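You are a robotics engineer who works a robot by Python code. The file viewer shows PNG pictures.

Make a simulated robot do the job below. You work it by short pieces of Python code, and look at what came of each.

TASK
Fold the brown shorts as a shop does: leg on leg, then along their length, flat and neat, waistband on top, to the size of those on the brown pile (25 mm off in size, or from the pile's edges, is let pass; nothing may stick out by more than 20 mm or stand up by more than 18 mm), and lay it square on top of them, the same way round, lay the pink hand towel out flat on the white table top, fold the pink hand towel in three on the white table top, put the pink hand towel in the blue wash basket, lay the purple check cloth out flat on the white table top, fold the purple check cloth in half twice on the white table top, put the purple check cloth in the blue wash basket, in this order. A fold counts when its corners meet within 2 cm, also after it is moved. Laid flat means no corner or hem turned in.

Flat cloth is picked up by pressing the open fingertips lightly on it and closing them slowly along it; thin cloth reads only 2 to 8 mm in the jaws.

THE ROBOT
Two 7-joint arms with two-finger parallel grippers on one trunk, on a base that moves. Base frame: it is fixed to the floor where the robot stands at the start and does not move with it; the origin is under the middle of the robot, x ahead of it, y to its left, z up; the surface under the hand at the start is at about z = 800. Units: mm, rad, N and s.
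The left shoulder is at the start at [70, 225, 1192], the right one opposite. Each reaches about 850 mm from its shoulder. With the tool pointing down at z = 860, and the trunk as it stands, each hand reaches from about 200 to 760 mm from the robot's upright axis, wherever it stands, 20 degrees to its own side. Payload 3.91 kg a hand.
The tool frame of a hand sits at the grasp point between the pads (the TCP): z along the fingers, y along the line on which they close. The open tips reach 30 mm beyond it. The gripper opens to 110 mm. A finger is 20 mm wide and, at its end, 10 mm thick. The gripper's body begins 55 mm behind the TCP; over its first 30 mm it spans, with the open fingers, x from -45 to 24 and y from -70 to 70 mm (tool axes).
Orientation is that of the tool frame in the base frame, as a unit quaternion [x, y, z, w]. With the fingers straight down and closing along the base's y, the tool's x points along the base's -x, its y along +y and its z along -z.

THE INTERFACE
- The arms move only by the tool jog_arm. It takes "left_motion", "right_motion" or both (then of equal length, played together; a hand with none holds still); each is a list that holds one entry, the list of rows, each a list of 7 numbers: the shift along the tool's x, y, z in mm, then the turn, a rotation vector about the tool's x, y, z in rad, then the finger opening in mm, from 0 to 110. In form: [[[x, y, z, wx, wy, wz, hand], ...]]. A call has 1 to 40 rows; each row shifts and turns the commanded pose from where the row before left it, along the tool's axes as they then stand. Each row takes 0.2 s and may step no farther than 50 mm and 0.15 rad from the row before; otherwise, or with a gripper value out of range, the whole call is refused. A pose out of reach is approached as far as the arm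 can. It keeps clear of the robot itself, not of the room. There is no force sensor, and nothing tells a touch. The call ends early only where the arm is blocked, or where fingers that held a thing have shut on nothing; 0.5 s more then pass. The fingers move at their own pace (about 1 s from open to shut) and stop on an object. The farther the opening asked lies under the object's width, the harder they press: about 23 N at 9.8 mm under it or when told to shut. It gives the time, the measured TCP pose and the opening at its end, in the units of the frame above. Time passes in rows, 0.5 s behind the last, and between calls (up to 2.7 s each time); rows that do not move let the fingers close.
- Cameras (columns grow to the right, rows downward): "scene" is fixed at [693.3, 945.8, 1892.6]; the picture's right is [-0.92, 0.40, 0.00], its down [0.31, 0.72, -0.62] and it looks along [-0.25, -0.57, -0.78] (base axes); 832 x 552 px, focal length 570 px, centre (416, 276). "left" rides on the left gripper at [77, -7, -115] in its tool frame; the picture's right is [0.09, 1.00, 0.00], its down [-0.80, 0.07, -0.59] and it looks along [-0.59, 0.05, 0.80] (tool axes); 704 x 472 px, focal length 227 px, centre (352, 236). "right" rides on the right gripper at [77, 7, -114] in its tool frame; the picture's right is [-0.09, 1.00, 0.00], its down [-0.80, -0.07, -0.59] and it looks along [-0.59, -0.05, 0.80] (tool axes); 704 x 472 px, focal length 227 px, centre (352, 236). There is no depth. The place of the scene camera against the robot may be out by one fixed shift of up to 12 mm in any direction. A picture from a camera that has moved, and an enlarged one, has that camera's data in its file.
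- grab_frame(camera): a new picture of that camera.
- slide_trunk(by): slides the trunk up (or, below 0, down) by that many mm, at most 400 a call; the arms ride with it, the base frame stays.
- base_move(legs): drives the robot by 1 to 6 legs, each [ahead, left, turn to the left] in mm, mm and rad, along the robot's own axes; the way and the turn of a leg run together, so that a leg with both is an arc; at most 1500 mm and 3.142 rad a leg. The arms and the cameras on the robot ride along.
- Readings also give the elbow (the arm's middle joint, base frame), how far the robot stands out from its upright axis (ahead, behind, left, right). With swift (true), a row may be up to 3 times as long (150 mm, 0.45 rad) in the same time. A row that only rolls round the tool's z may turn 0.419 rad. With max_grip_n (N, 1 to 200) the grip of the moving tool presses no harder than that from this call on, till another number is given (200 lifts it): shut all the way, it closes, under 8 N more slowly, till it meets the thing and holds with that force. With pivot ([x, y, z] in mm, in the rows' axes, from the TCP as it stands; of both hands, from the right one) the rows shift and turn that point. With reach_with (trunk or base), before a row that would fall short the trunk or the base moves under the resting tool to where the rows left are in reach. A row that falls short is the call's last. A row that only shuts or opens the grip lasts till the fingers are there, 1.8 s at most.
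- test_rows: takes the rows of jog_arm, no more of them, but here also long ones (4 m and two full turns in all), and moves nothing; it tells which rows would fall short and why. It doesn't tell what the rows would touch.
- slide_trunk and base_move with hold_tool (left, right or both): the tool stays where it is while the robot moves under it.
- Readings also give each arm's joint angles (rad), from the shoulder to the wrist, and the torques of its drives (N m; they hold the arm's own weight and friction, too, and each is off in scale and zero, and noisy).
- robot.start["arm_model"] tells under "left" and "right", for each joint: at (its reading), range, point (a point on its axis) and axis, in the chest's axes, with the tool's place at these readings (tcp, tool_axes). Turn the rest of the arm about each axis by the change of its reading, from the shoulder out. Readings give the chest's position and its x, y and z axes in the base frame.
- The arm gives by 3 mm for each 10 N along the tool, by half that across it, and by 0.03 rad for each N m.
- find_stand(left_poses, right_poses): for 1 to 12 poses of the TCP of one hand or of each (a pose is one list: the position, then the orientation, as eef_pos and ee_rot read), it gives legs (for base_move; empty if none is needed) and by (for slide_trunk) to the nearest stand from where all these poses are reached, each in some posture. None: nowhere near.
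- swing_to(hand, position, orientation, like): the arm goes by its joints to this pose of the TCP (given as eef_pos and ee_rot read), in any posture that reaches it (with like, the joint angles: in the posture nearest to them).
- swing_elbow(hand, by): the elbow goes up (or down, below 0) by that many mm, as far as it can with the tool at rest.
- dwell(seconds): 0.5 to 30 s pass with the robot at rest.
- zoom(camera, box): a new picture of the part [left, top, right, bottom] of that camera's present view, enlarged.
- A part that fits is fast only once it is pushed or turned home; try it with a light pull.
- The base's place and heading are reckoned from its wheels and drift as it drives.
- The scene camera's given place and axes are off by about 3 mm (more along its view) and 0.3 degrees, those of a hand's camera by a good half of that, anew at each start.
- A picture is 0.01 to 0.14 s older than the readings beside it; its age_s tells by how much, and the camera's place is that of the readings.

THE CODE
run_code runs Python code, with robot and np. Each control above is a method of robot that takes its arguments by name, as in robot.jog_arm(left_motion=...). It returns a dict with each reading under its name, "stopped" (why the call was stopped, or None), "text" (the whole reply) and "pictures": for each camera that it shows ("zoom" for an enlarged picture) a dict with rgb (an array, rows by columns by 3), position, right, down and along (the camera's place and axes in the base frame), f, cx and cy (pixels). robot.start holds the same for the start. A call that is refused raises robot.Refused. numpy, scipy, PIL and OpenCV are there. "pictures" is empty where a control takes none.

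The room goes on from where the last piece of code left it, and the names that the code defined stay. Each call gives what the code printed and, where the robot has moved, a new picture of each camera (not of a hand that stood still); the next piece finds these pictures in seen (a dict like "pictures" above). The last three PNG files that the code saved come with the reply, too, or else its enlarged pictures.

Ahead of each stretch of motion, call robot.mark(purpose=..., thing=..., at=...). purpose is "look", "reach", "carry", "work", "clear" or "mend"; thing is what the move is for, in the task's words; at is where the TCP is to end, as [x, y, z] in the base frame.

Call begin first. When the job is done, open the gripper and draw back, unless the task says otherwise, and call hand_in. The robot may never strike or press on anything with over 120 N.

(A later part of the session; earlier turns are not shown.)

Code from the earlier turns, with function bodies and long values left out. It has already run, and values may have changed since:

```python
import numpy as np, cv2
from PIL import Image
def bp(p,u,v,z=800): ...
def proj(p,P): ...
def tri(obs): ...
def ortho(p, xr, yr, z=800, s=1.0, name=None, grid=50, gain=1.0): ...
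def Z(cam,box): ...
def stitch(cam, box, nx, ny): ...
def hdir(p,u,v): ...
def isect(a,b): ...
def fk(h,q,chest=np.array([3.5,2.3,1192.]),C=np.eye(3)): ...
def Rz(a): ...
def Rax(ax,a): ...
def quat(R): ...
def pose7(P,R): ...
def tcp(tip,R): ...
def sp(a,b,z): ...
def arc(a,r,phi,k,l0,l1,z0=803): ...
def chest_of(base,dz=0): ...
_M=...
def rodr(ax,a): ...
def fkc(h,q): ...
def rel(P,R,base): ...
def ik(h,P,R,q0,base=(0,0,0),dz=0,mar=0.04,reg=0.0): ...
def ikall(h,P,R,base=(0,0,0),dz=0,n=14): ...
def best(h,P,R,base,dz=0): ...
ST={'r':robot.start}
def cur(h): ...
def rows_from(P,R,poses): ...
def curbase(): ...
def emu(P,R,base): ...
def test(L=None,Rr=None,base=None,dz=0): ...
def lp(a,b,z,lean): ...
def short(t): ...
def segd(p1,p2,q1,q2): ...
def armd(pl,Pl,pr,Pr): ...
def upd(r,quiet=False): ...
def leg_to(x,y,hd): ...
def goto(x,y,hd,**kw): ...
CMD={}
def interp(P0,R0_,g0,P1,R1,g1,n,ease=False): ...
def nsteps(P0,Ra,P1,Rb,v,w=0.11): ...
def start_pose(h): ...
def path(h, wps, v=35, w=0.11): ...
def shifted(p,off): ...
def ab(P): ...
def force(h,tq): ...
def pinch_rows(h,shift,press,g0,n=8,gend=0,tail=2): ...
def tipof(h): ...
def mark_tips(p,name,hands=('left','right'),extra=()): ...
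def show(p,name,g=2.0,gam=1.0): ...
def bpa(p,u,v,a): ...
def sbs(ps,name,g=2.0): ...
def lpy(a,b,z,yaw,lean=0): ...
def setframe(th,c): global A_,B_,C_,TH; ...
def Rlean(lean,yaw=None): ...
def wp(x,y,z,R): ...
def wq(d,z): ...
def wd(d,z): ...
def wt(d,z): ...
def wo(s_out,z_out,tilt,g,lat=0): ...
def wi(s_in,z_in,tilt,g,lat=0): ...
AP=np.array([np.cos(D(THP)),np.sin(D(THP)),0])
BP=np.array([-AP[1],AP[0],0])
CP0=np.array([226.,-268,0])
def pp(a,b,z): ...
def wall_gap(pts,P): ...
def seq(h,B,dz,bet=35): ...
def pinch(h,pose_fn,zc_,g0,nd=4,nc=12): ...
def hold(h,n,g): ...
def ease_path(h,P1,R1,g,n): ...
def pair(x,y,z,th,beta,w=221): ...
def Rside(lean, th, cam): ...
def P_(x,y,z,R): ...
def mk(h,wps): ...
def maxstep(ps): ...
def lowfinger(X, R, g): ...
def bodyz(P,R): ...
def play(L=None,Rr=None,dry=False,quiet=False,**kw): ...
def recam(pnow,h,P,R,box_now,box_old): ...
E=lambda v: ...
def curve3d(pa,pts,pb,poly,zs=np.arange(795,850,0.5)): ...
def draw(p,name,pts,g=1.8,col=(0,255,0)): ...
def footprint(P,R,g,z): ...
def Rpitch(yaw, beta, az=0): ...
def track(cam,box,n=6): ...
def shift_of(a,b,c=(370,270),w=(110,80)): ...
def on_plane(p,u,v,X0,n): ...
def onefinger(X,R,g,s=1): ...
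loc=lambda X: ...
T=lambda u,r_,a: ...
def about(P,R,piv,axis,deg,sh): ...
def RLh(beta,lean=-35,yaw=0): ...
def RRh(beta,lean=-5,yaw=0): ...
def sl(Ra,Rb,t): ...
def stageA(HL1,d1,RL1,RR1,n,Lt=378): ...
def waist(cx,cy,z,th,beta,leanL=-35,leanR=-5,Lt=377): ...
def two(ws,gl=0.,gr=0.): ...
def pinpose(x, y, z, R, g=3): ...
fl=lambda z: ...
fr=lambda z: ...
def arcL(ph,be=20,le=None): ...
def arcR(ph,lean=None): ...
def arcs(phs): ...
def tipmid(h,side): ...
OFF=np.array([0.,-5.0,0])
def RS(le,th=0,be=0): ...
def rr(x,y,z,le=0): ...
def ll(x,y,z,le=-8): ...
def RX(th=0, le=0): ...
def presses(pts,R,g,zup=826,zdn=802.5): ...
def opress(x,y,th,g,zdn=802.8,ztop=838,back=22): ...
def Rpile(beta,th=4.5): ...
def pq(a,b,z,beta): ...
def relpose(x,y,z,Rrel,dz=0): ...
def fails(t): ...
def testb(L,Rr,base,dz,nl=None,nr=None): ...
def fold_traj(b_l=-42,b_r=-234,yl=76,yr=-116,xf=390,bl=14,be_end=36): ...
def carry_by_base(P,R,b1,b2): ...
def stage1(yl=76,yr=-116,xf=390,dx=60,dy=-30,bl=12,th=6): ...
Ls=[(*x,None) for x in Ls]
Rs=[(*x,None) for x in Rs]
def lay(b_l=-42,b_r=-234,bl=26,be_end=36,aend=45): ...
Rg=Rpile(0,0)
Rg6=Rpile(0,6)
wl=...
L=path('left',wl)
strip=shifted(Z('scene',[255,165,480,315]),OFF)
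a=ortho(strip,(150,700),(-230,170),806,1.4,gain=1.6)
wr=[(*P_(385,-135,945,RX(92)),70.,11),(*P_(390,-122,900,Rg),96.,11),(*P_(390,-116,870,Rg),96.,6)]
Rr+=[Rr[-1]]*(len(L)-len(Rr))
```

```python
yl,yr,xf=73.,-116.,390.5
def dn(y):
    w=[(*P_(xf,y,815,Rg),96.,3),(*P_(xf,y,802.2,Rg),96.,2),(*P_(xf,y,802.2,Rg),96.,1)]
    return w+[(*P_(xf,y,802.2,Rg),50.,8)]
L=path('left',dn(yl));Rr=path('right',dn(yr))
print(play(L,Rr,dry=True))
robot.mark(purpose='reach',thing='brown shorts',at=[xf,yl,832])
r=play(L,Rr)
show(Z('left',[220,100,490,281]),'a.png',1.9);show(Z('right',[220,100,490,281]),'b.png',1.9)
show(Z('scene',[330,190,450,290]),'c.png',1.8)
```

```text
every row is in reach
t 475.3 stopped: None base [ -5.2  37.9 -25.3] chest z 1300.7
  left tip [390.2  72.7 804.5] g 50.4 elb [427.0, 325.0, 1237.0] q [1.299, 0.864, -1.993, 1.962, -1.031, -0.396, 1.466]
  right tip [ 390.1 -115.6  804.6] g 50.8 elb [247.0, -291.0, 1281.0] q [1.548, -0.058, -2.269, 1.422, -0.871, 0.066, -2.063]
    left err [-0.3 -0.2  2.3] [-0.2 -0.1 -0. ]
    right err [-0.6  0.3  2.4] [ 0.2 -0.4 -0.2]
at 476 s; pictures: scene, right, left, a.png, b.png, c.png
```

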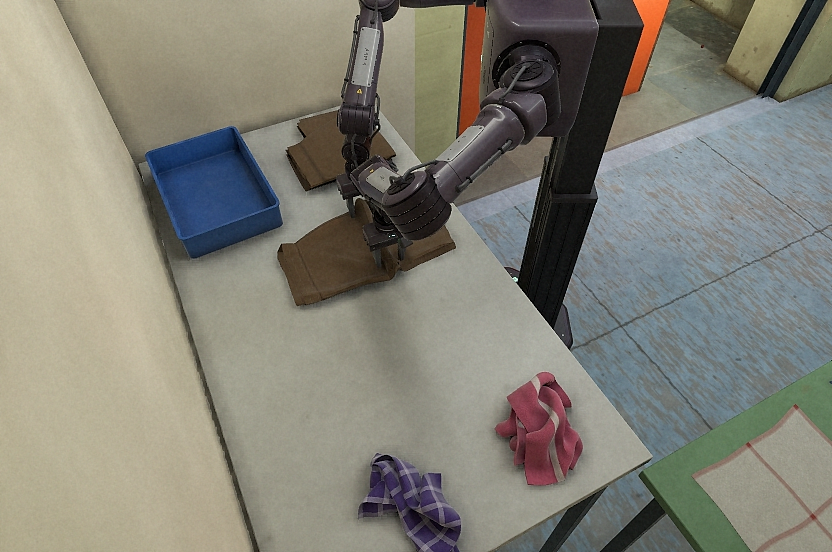

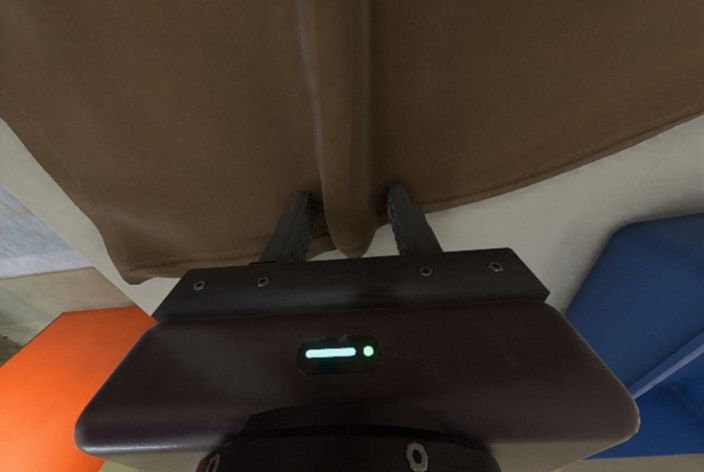

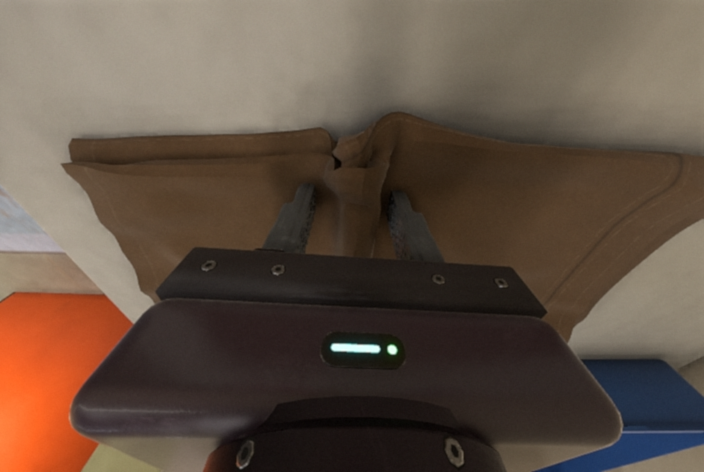

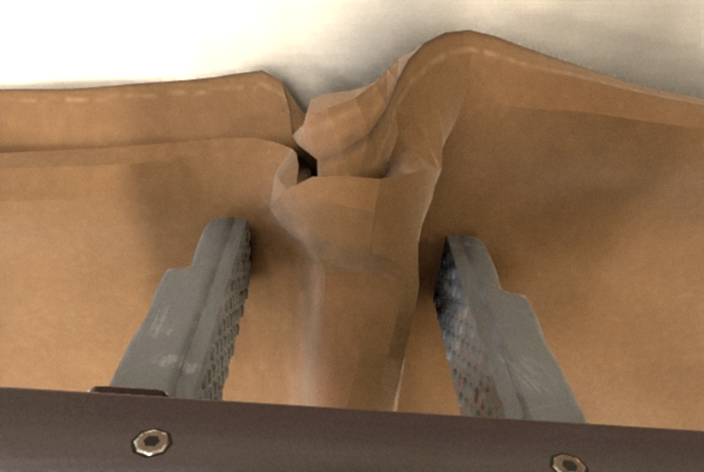

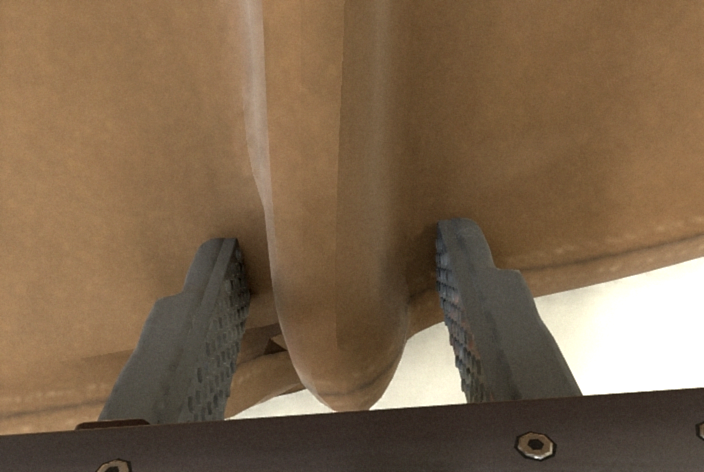

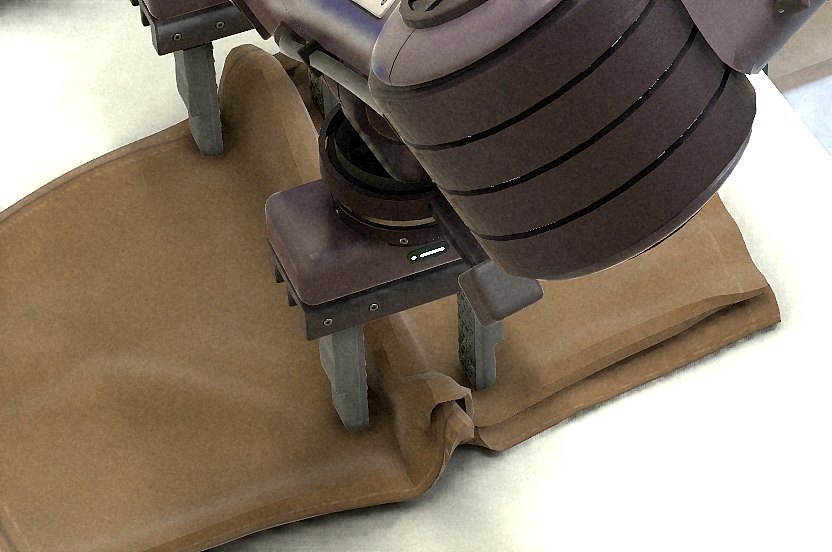

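```python
def cl(y): return [(*P_(xf,y,802.2,Rg),22.,5),(*P_(xf,y,802.8,Rg),10.,3),(*P_(xf,y,803.2,Rg),0.,1),(*P_(xf,y,803.2,Rg),0.,3)]
L=path('left',cl(yl));Rr=path('right',cl(yr))
robot.mark(purpose='work',thing='brown shorts',at=[xf,yl,833])
r=play(L,Rr)
show(Z('left',[250,100,460,241]),'a.png',1.9);show(Z('right',[220,100,490,281]),'b.png',1.9)
show(Z('scene',[330,190,450,290]),'c.png',1.8)
```

```text
t 480.5 stopped: None base [ -5.2  37.9 -25.3] chest z 1300.7
  left tip [390.5  72.5 805. ] g 12.6 elb [427.0, 325.0, 1236.0] q [1.297, 0.864, -1.99, 1.967, -1.037, -0.405, 1.468]
  right tip [ 390.7 -115.7  807.1] g 8.6 elb [247.0, -292.0, 1283.0] q [1.555, -0.054, -2.265, 1.433, -0.873, 0.059, -2.058]
    left err [-0.2 -0.4  1.8] [-0.2 -0.4 -0.2]
    right err [-0.1  0.3  3.9] [ 0.1 -0.6 -0.3]
at 481 s; pictures: scene, right, left, a.png, b.png, c.png
```

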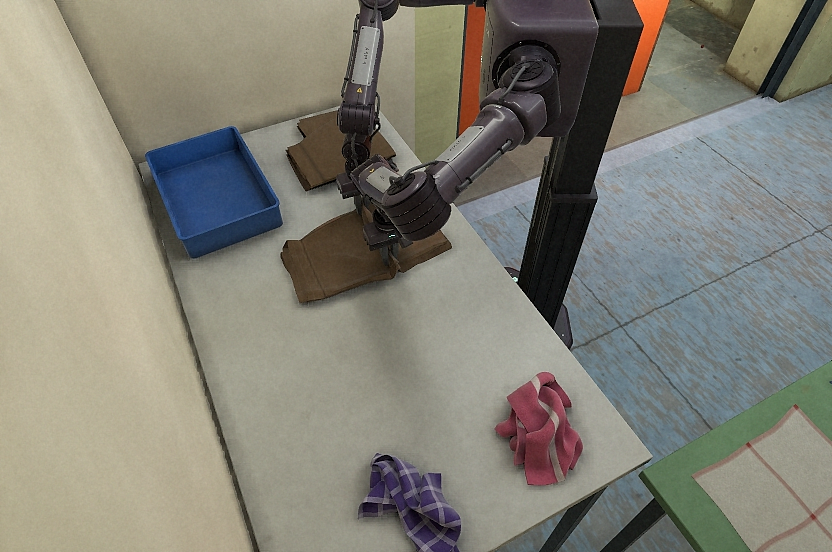

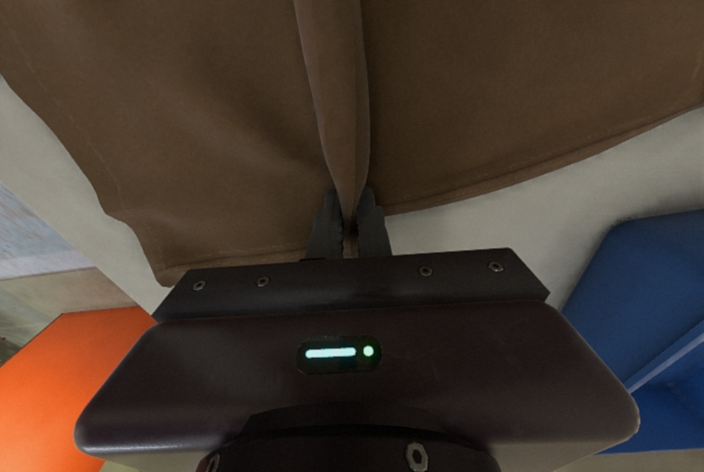

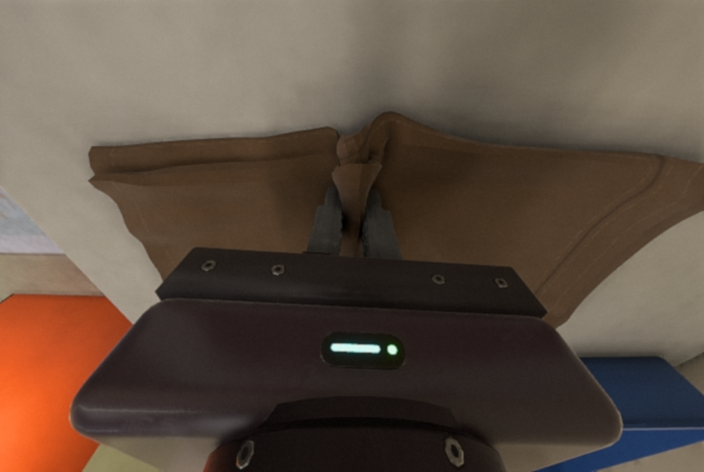

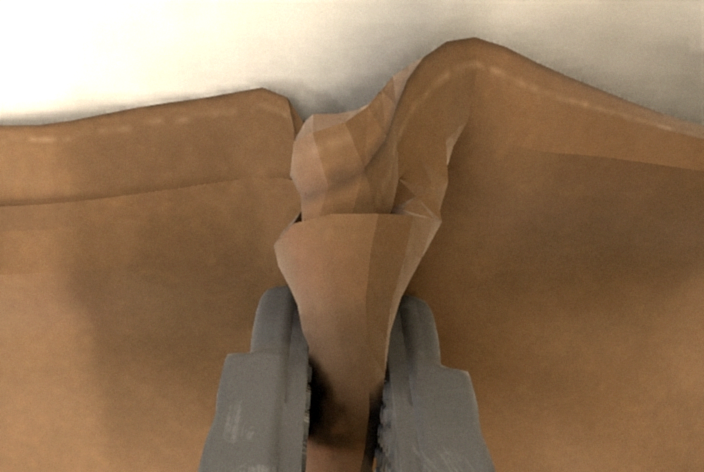

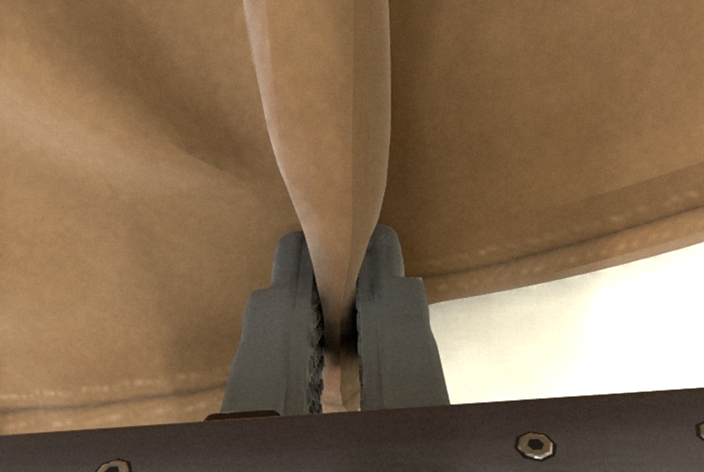

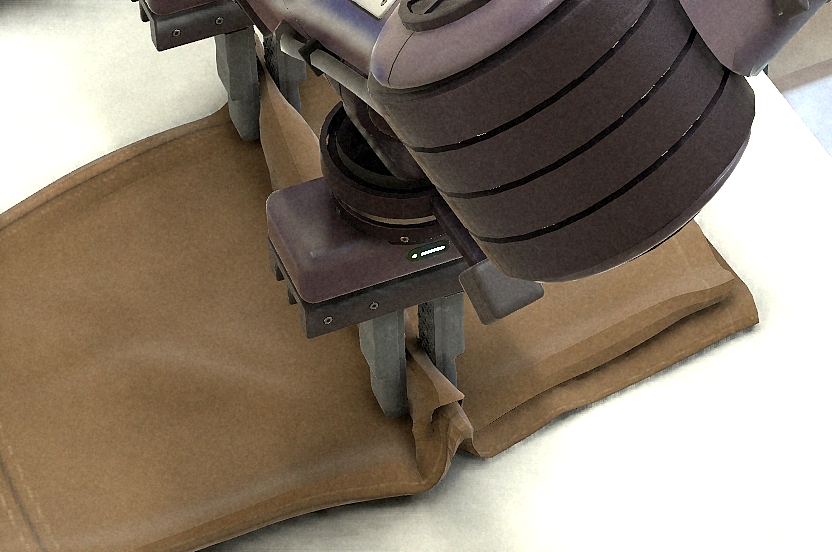

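```python
def up(y,s): return [(*P_(xf+1,y,815,Rg),0.,2),(*P_(xf+8,y+s,900,Rg),0.,4)]
L=path('left',up(yl,1));Rr=path('right',up(yr,-1))
robot.mark(purpose='carry',thing='brown shorts',at=[xf+8,yl,930])
r=play(L,Rr)
show(Z('left',[220,60,490,241]),'a.png',1.9);show(Z('right',[220,100,490,281]),'b.png',1.9)
show(Z('scene',[290,170,470,300]),'c.png',1.8)
```

```text
t 482.4 stopped: None base [ -5.2  37.9 -25.3] chest z 1301.2
  left tip [397.5  73.9 899.6] g 11.9 elb [424.0, 347.0, 1281.0] q [1.494, 0.96, -1.892, 2.164, -1.267, -0.258, 1.611]
  right tip [ 397.2 -116.8  900.9] g 7.6 elb [237.0, -310.0, 1345.0] q [1.752, 0.017, -2.14, 1.595, -0.997, 0.161, -2.004]
    left err [-1.1  0.  -0.4] [-0.2 -0.2 -0.2]
    right err [-1.4  0.2  0.9] [ 0.1 -0.2 -0.3]
at 483 s; pictures: scene, right, left, a.png, b.png, c.png
```

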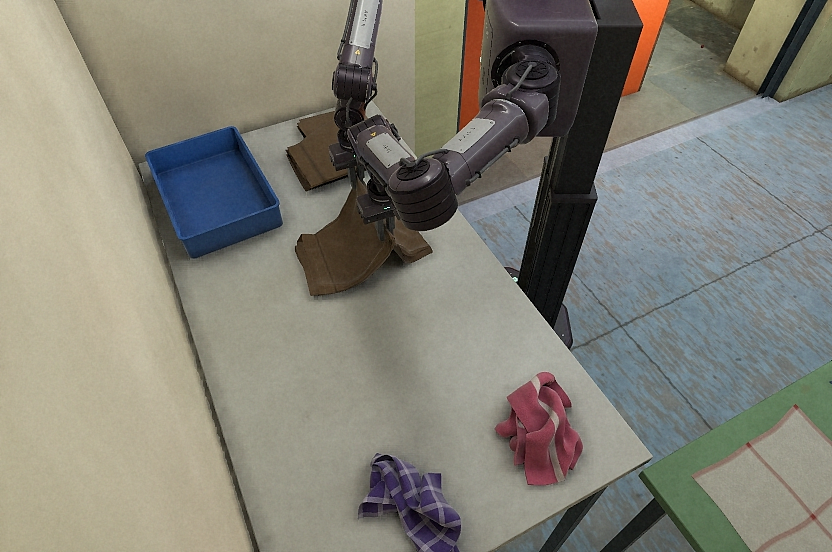

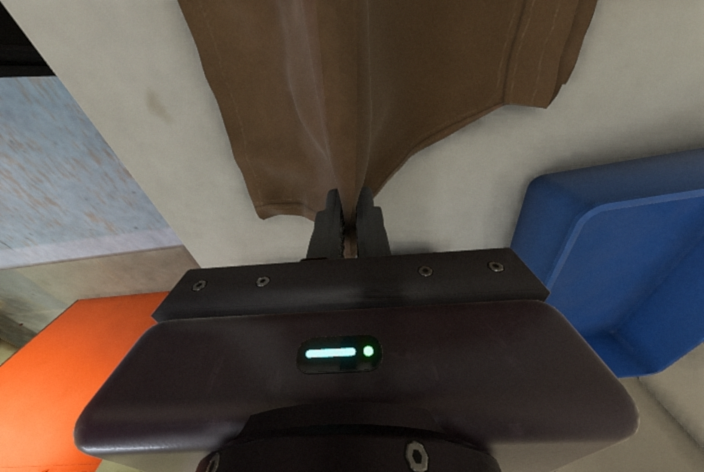

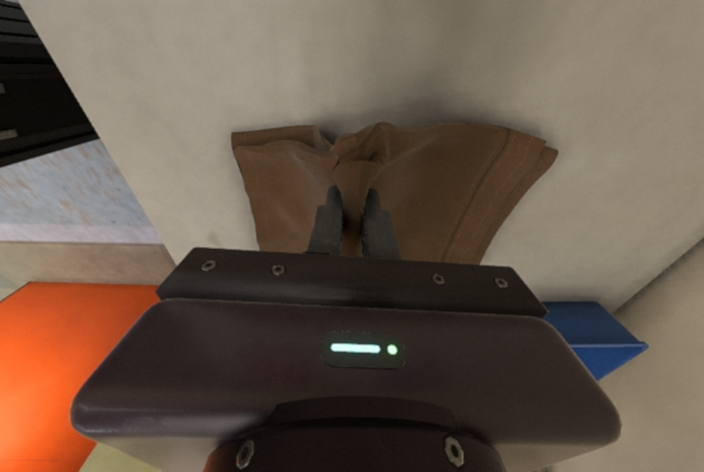

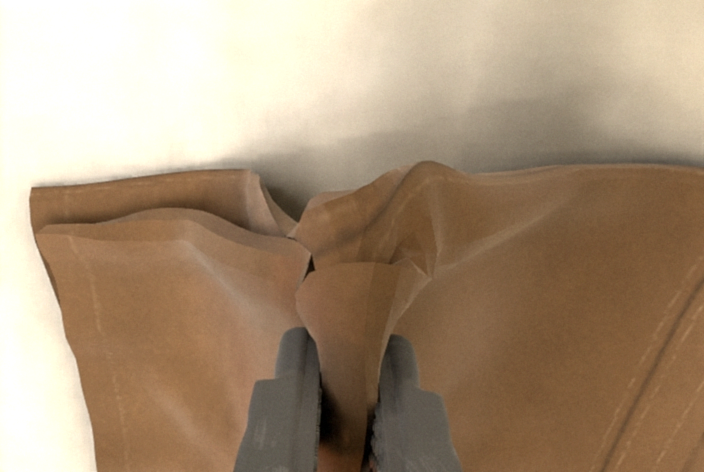

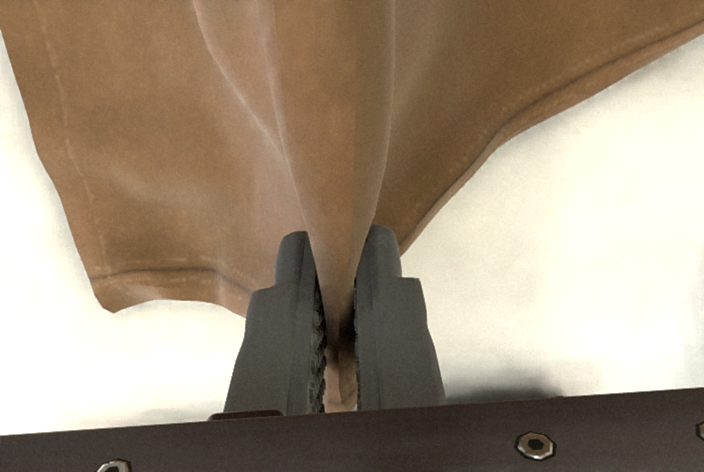

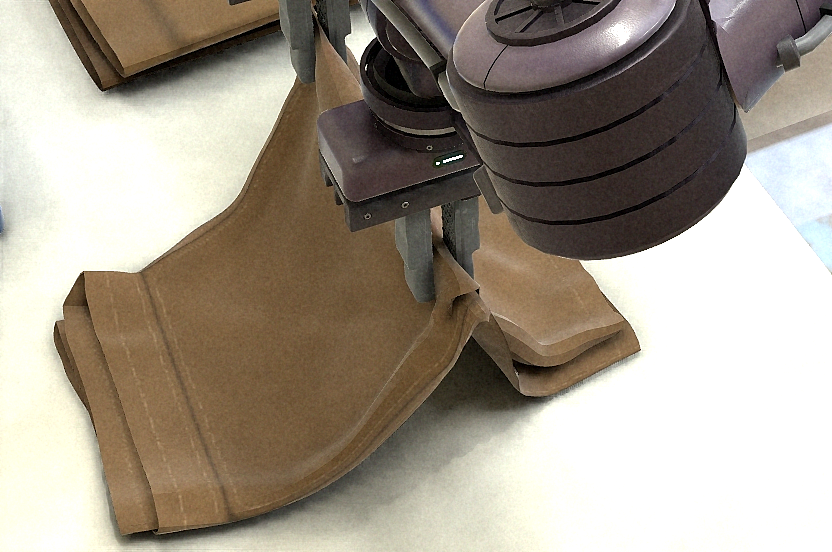

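```python
W=yl-yr+2
a,b=pair(xf+80,yl-80,1074,10,8,W)
a1,b1=pair(xf+45,yl,1045,2,3,W)
L=path('left',[(*a1,0.,5),(*a,0.,4)]);Rr=path('right',[(*b1,0.,5),(*b,0.,4)])
print(maxstep(L),maxstep(Rr));t=play(L,Rr,dry=True);print(t);assert 'every row' in t
robot.mark(purpose='carry',thing='brown shorts',at=list(pq(266,-45,1072,24)[0]))
r=play(L,Rr)
assert ST['r']['right_gripper_width']>6.3 and ST['r']['left_gripper_width']>9
goto(-102,-46,-35); CMD.clear()
bl_,br_=-45.,-45.-W
L=ease_path('left',*pq(262,bl_,1074,24),0.,10);Rr=ease_path('right',*pq(262,br_,1074,24),0.,10)
t=play(L,Rr,dry=True);print(t,maxstep(L),maxstep(Rr));assert 'every row' in t
r=play(L,Rr)
pz=Z('scene',[250,60,430,200]);show(pz,'a.png',1.7)
show(Z('left',[220,60,490,241]),'b.png',1.9);show(Z('right',[220,60,490,241]),'c.png',1.9)
```

```text
(np.float64(0.041), np.float64(29.8)) (np.float64(0.041), np.float64(30.2))
every row is in reach
t 484.9 stopped: None base [ -5.2  37.9 -25.3] chest z 1301.2
  left tip [ 468.6   -9.7 1073.5] g 11.9 elb [413.0, 265.0, 1447.0] q [2.213, 0.604, -2.098, 2.049, -1.267, 0.264, 1.97]
  right tip [ 502.2 -197.5 1074.5] g 7.6 elb [197.0, -326.0, 1437.0] q [2.072, 0.127, -2.098, 1.419, -1.063, 0.464, -2.424]
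    left err [-1.9 -2.6 -0.5] [-0.2  0.  -0.2]
    right err [-1.6 -2.5  0.5] [ 0.2 -0.2 -0.2]
t 486.8 stopped: None base [-103.8  -43.5  -34.6] chest z 1301.2
  left tip [ 353.6 -171.3 1073.8] g 11.9 elb [345.0, 108.0, 1447.0] q [2.211, 0.606, -2.098, 2.049, -1.267, 0.262, 1.969]
  right tip [ 355.6 -361.8 1075.3] g 7.6 elb [34.0, -439.0, 1437.0] q [2.072, 0.126, -2.096, 1.417, -1.063, 0.464, -2.423]
every row is in reach (np.float64(0.036), np.float64(22.5)) (np.float64(0.035), np.float64(23.6))
t 490.2 stopped: None base [-103.6  -43.2  -34.6] chest z 1301.7
  left tip [ 491.5 -297.2 1074.3] g 8.6 elb [320.0, -30.0, 1431.0] q [2.058, 0.145, -2.22, 1.332, -1.232, 0.187, 1.805]
  right tip [ 505.8 -486.9 1074.4] g 7.6 elb [88.0, -404.0, 1362.0] q [1.819, -0.082, -2.339, 0.592, -0.75, 0.702, -2.761]
    left err [0.7 0.2 0.3] [-0.1 -0.  -0. ]
    right err [0.2 0.8 0.4] [0.  0.2 0.1]
at 491 s; pictures: scene, right, left, a.png, b.png, c.png
```

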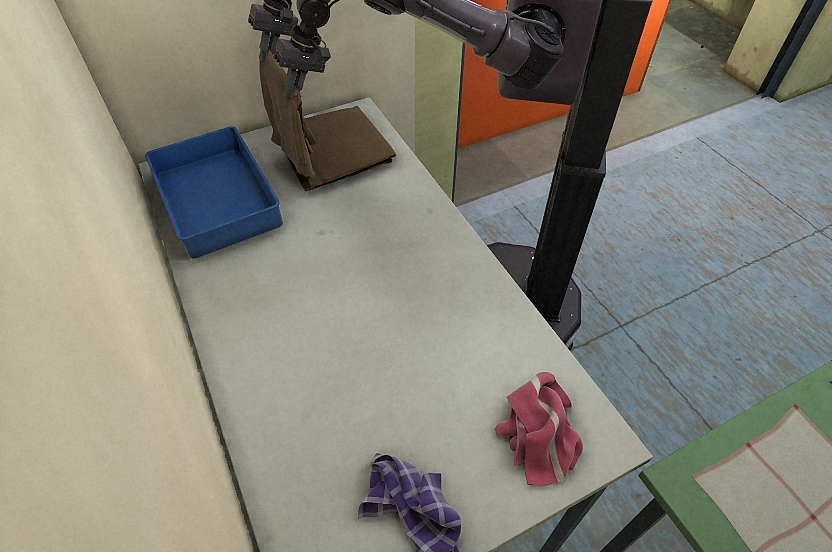

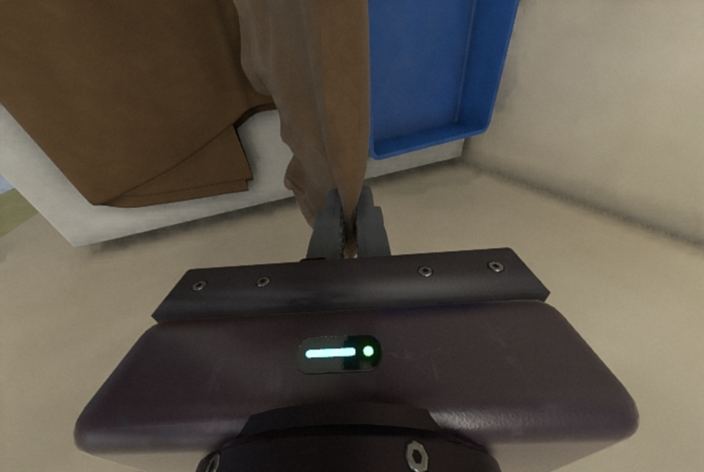

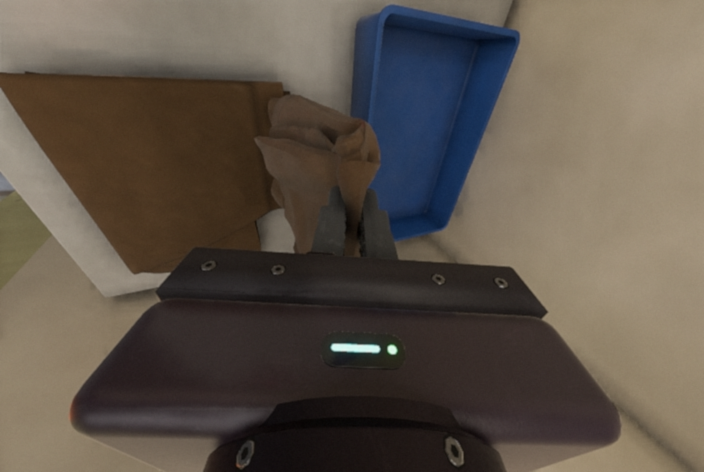

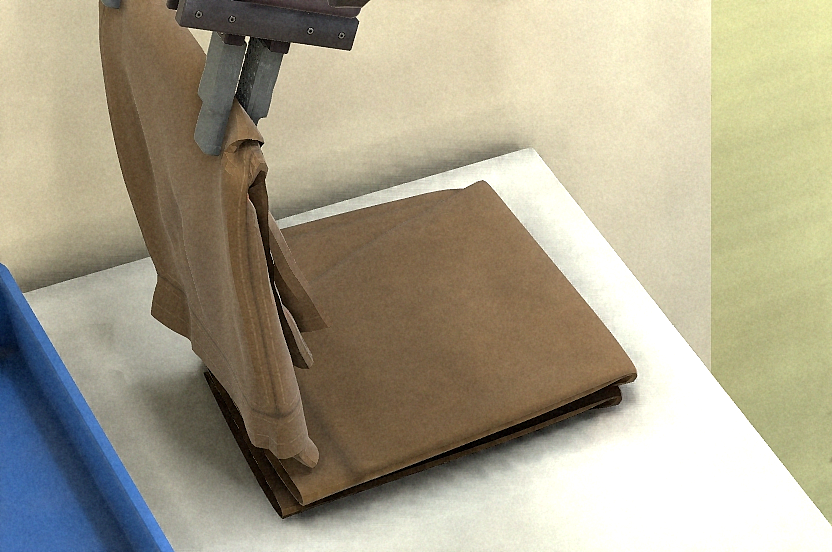

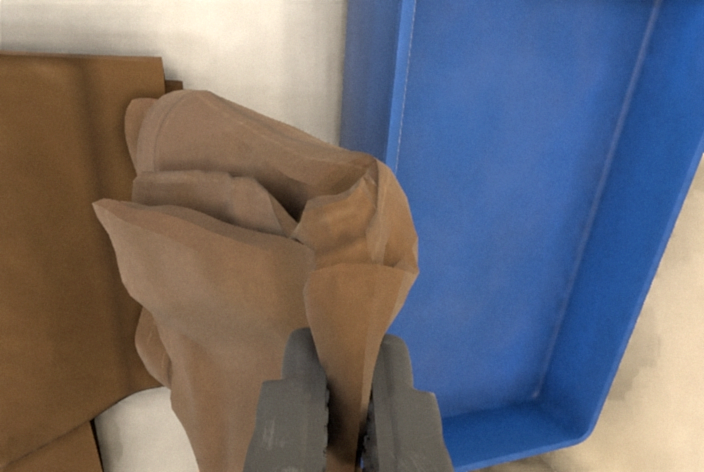

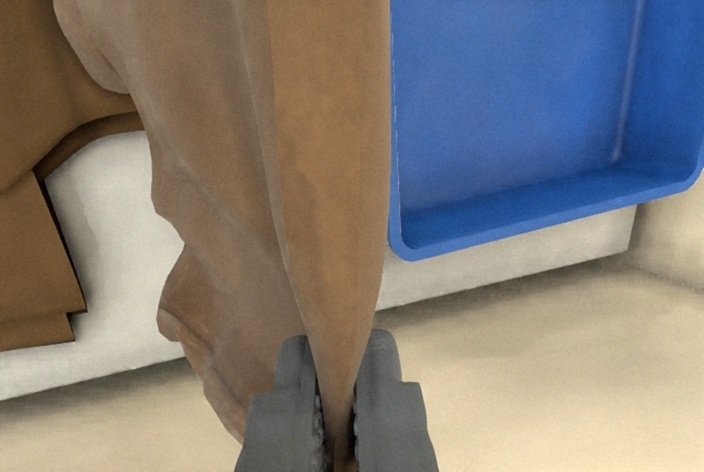

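```python
pl=Z('left',[220,60,490,241]); plf=robot.grab_frame(camera='left')['pictures']['left']
pz=Z('scene',[270,100,400,200]);show(pz,'a.png',1.8)
pl2=Z('left',[240,70,340,170]);show(pl2,'b.png',2.0)
pz0=Z('scene',[250,60,430,200])
for z in (822,826):
    print(z,'far-left: hand',bp(pl,162,58,z).round(1),'scene',bp(pz0,302,503,z).round(1))
prf=robot.grab_frame(camera='right')['pictures']['right']
print('fold right',bp(prf,91,204,822).round(1),bp(pz0,484,181,822).round(1))
print(pp(270,9,826),pp(0,0,826))
mark_tips(shifted(Z('scene',[270,60,320,100]),OFF),'c.png',['left'])
```

```text
822 far-left: hand [ 488.3 -243.8  822. ] scene [ 493.7 -240.8  822. ]
826 far-left: hand [ 487.6 -243.6  826. ] scene [ 494.4 -236.4  826. ]
fold right [ 240.1 -544.4  822. ] [ 249.6 -546.6  822. ]
[ 494.46 -242.84  826.  ] [ 226. -273.  826.]
at 492 s; pictures: a.png, b.png, c.png
```

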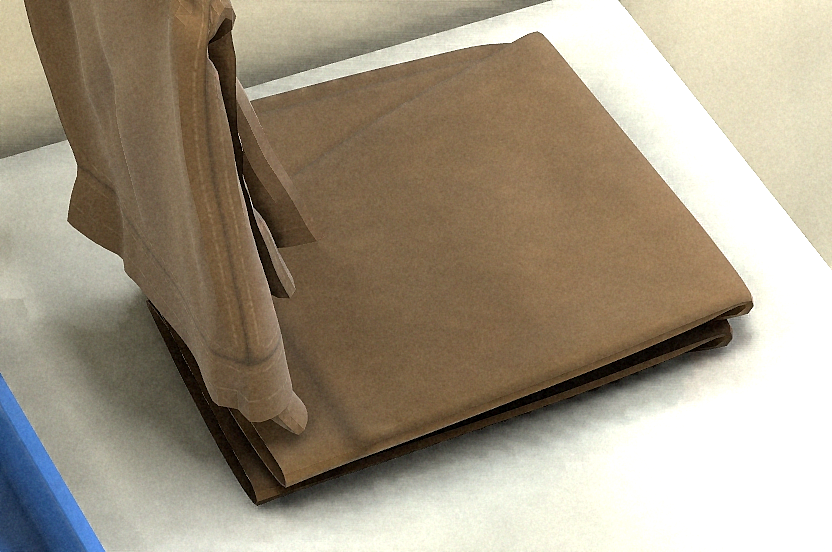

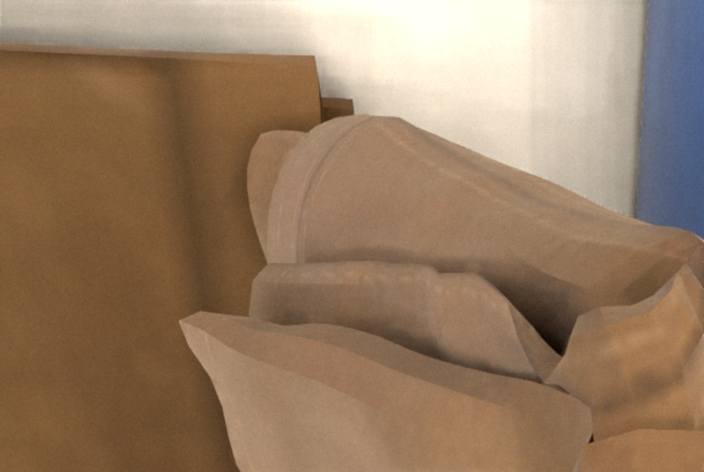

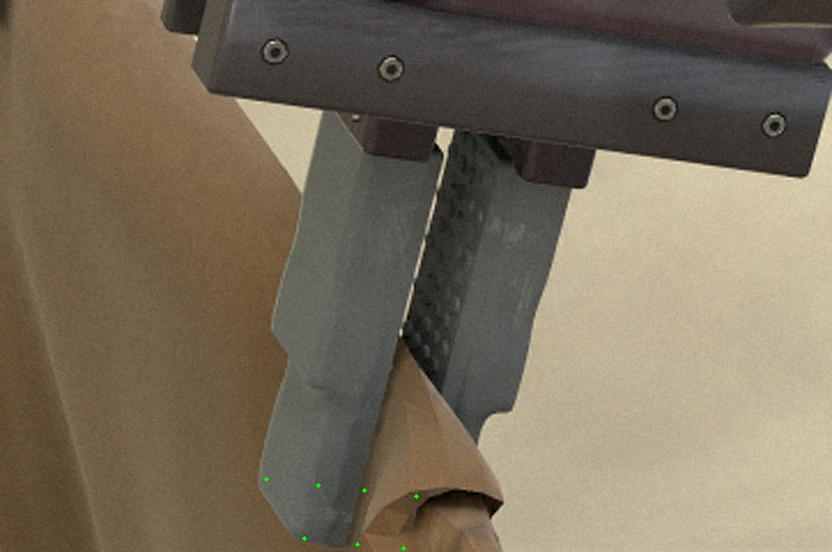

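```python
OFF=np.array([-2.5,-4.5,0]); s=shifted(pz,OFF)
def pab(X): d=np.asarray(X)-CP0-OFF; return np.array([d@AP,d@BP,X[2]]).round(1)
for n,a,b in [('inner waist',(300,433),(258,135)),('R leg',(316,240),(180,321)),('L leg',(292,296),(258,275)),('L leg b',(290,297),(250,315))]:
    X,e=tri([(s,*a),(pl2,*b)]);print(n,pab(X),e)
pr=Z('right',[230,60,380,240]);show(pr,'a.png',2.0)
for z in (840,860,880): print(z,pab(bp(s,68,220,z)),pab(bp(s,262,421,z)))
Lq=[(*pq(a,bl_,z,be),0) for a,z,be in [(290,1060,28),(285,1045,28)]];Rq=[(*pq(a,br_,z,be),0) for a,z,be in [(290,1060,28),(285,1045,28)]]
print(fails(test(Lq,Rq)))
```

```text
inner waist [249.  -12.1 832.2] [np.float64(2.5), np.float64(2.5)]
R leg [216.  -40.4 920. ] [np.float64(2.9), np.float64(2.9)]
L leg [235.8 -34.9 897.2] [np.float64(1.3), np.float64(1.3)]
L leg b [233.7 -46.9 887.1] [np.float64(1.3), np.float64(1.3)]
840 [ 300.2 -219.1  840. ] [266.9 -21.9 840. ]
860 [ 305.2 -192.6  860. ] [272.5   0.8 860. ]
880 [ 310.1 -166.2  880. ] [278.1  23.5 880. ]
{}
at 492 s; pictures: scene, a.png
```

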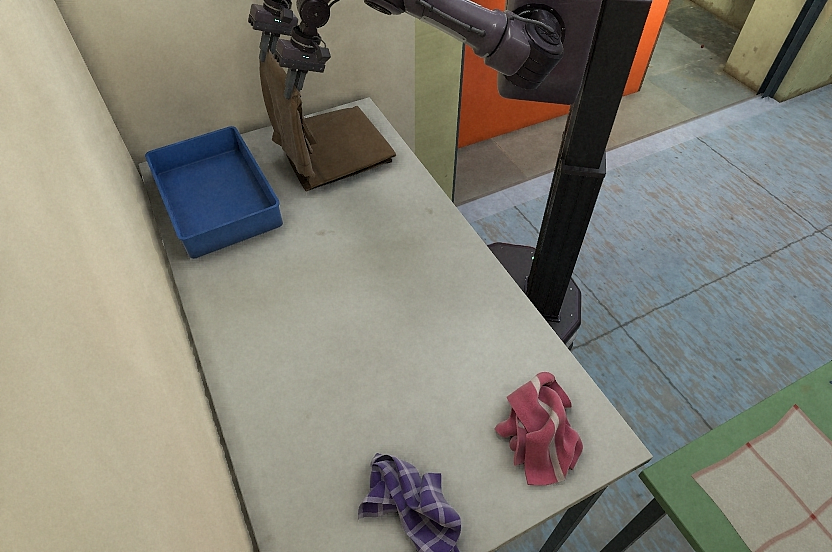

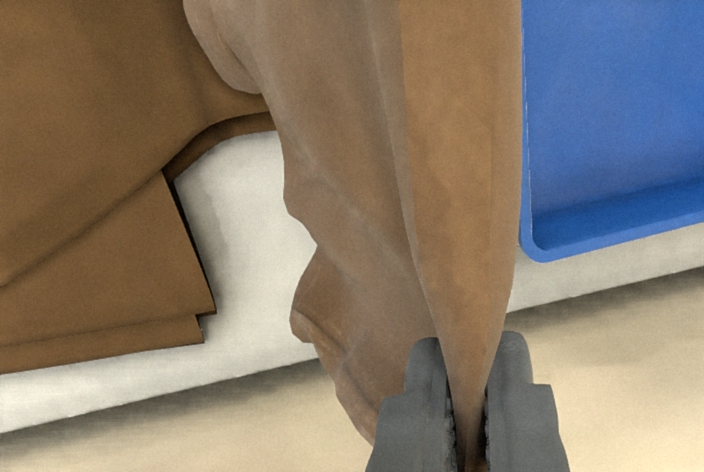

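```python
def laypts(pts): return [(*pq(a,bl_,z,be),0) for a,z,be in pts],[(*pq(a,br_,z,be),0) for a,z,be in pts]
for a0 in (300,325):
  for be in (42,50):
    Lq,Rq=laypts([(a0-20,1076,34),(a0,1072,be),(a0-40,1025,be),(230,975,be),(170,940,be),(110,895,be-4),(45,846,37)])
    print(a0,be,fails(test(Lq,Rq)))
print(_M['right']['rng'].round(2))
```

```text
300 42 {}
300 50 {}
325 42 {}
325 50 {}
[[-1.15  2.97]
 [-0.4   2.57]
 [-2.57  2.57]
 [ 0.03  2.51]
 [-1.47  1.47]
 [-2.01  2.01]
 [-3.    3.  ]]
at 492 s; pictures: scene
```

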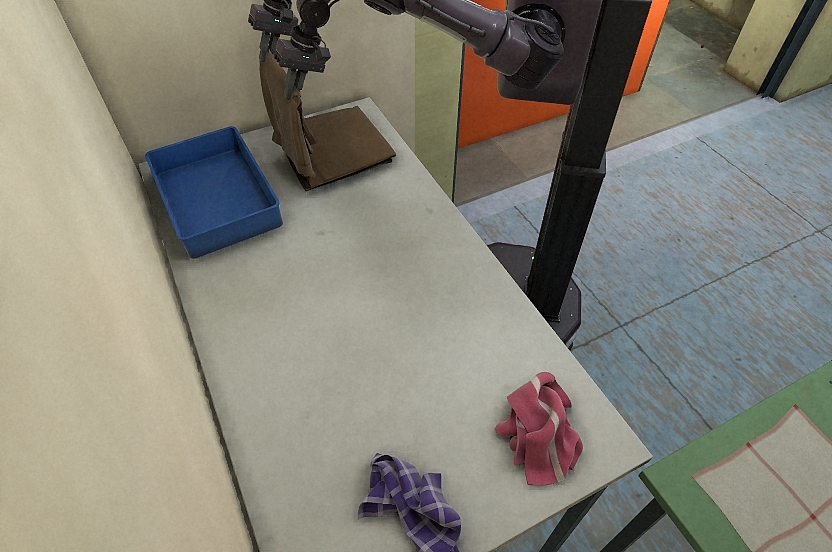

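```python
def go(pts):
    L=path('left',[(*pq(a,bl_,z,be),0.,n) for a,z,be,n in pts]);Rr=path('right',[(*pq(a,br_,z,be),0.,n) for a,z,be,n in pts])
    t=play(L,Rr,dry=True);assert 'every row' in t,t
    return play(L,Rr)
def look3():
    global pz,pl2,pr,s
    pz=Z('scene',[255,70,420,200]);show(pz,'a.png',1.8);s=shifted(pz,OFF)
    pl2=Z('left',[200,40,440,200]);show(pl2,'b.png',2.0)
    pr=Z('right',[150,0,470,250]);show(pr,'c.png',2.0)
robot.mark(purpose='carry',thing='brown shorts',at=list(pq(45,bl_,846,37)[0]))
r=go([(290,1078,33,4),(312,1068,42,4),(312,1048,44,3)])
look3()
```

```text
t 494.6 stopped: None base [-103.6  -43.2  -34.6] chest z 1300.9
  left tip [ 539.8 -293.  1047.7] g 8.3 elb [318.0, -55.0, 1403.0] q [1.962, 0.072, -2.307, 1.337, -1.23, -0.192, 1.923]
  right tip [ 552.1 -483.1 1047.6] g 7.6 elb [61.0, -454.0, 1331.0] q [1.705, 0.115, -2.147, 0.824, -0.415, 0.286, -2.758]
    left err [ 1.7  0.  -0.3] [-0.2 -0.  -0.1]
    right err [-1.   0.1 -0.5] [-0.  -0.2  0.1]
at 495 s; pictures: scene, right, left, a.png, b.png, c.png
```

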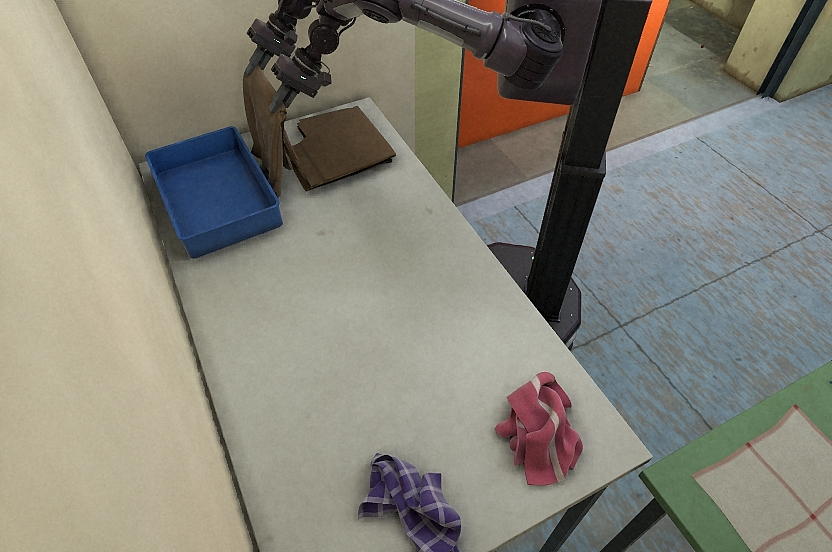

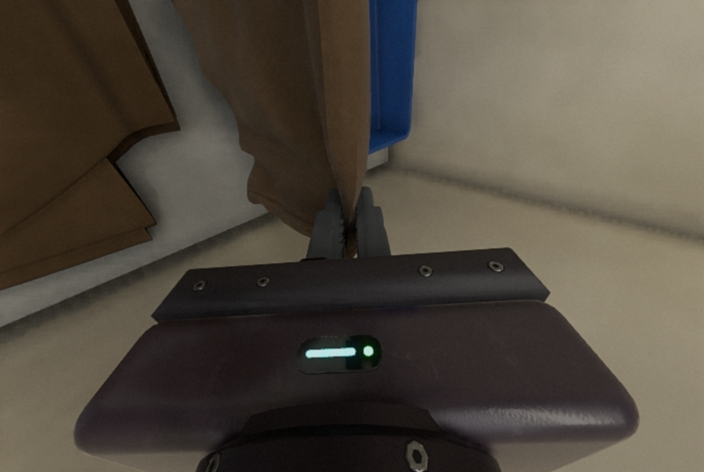

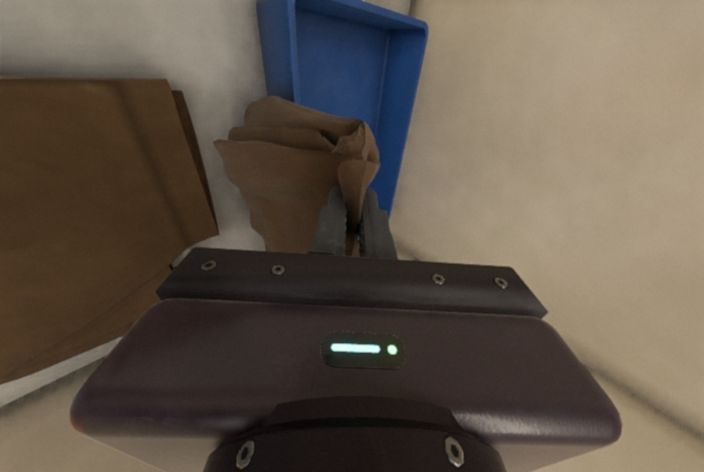

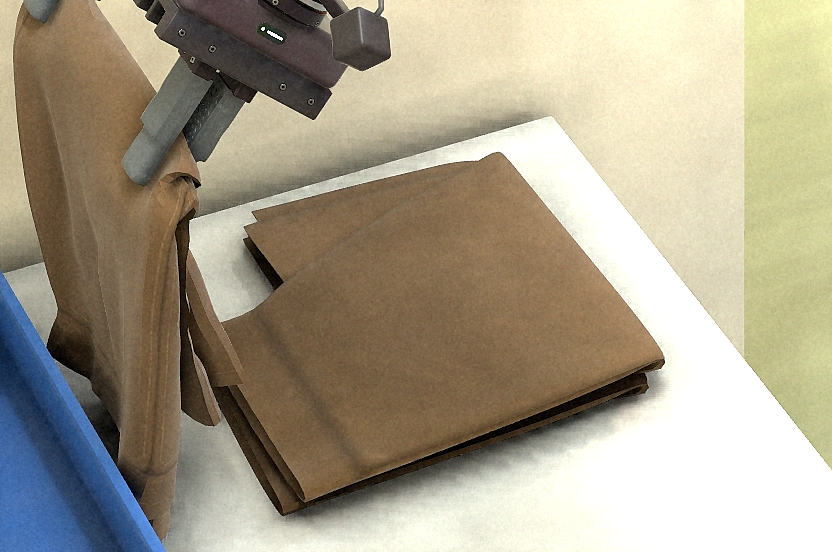

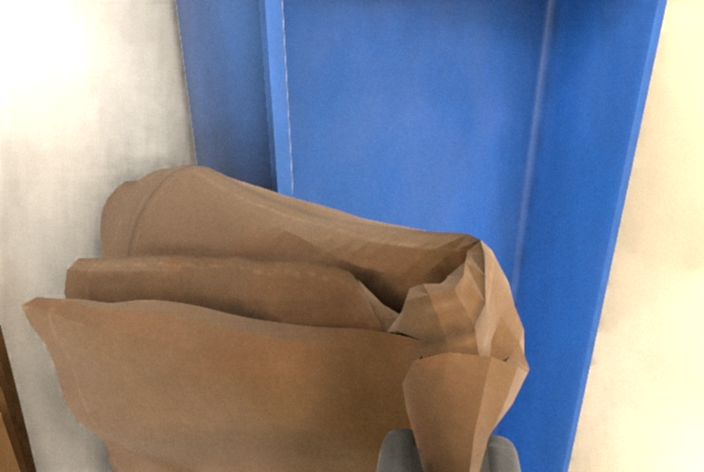

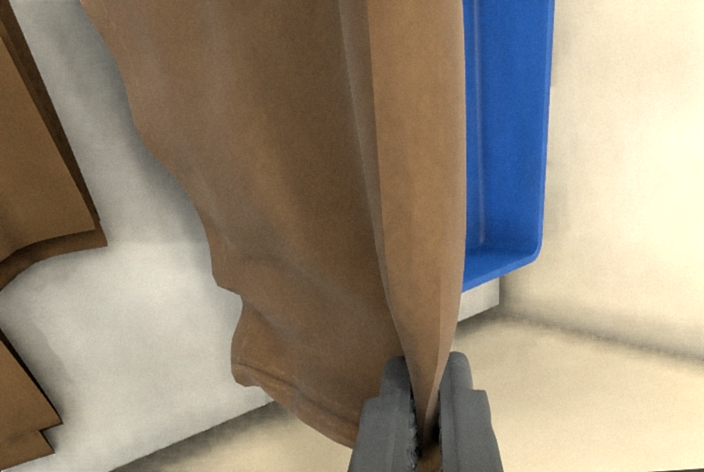

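```python
for n,a,b in [('inner waist',(165,545),(108,200)),('R leg',(242,383),(24,306)),('L leg',(218,424),(70,268))]:
    X,e=tri([(s,*a),(pl2,*b)]);print(n,pab(X),e)
for z in (860,880,900): print(z,[pab(bp(pr,*q,z)) for q in [(85,10),(135,130),(220,285),(235,380)]])
```

```text
inner waist [350.3 -29.4 784.7] [np.float64(7.4), np.float64(7.4)]
R leg [276.8 -43.4 882.7] [np.float64(5.2), np.float64(5.2)]
L leg [299.7 -37.2 862.8] [np.float64(4.4), np.float64(4.4)]
860 [array([ 295.6, -102.5,  860. ]), array([ 296.3, -145.6,  860. ]), array([ 309.2, -225.3,  860. ]), array([ 296. , -286.6,  860. ])]
880 [array([ 290.3, -106.3,  880. ]), array([ 290.9, -146.5,  880. ]), array([ 303. , -220.8,  880. ]), array([ 290.7, -278. ,  880. ])]
900 [array([ 284.9, -110.1,  900. ]), array([ 285.5, -147.4,  900. ]), array([ 296.7, -216.3,  900. ]), array([ 285.3, -269.3,  900. ])]
at 495 s; pictures: none, as the robot has not moved
```

```python
r=go([(308,1040,45,1),(280,1028,47,3),(262,1009,48,2),(228,988,48,3),(182,979,47,4)])
look3()
```

```text
t 502.0 stopped: None base [-103.6  -43.2  -34.6] chest z 1301.8
  left tip [ 409.7 -303.5  978.4] g 8.3 elb [284.0, -114.0, 1360.0] q [1.812, -0.155, -2.253, 1.463, -1.431, -0.311, 2.332]
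  right tip [ 425.2 -492.6  979.1] g 7.6 elb [-39.0, -537.0, 1327.0] q [1.712, 0.548, -2.215, 1.449, -0.22, -0.038, -2.852]
    left err [ 1.2 -0.5 -0.7] [ 0.1 -0.2  0.1]
    right err [1.7 0.8 0. ] [ 0.1 -0.   0.1]
at 502 s; pictures: scene, right, left, a.png, b.png, c.png
```

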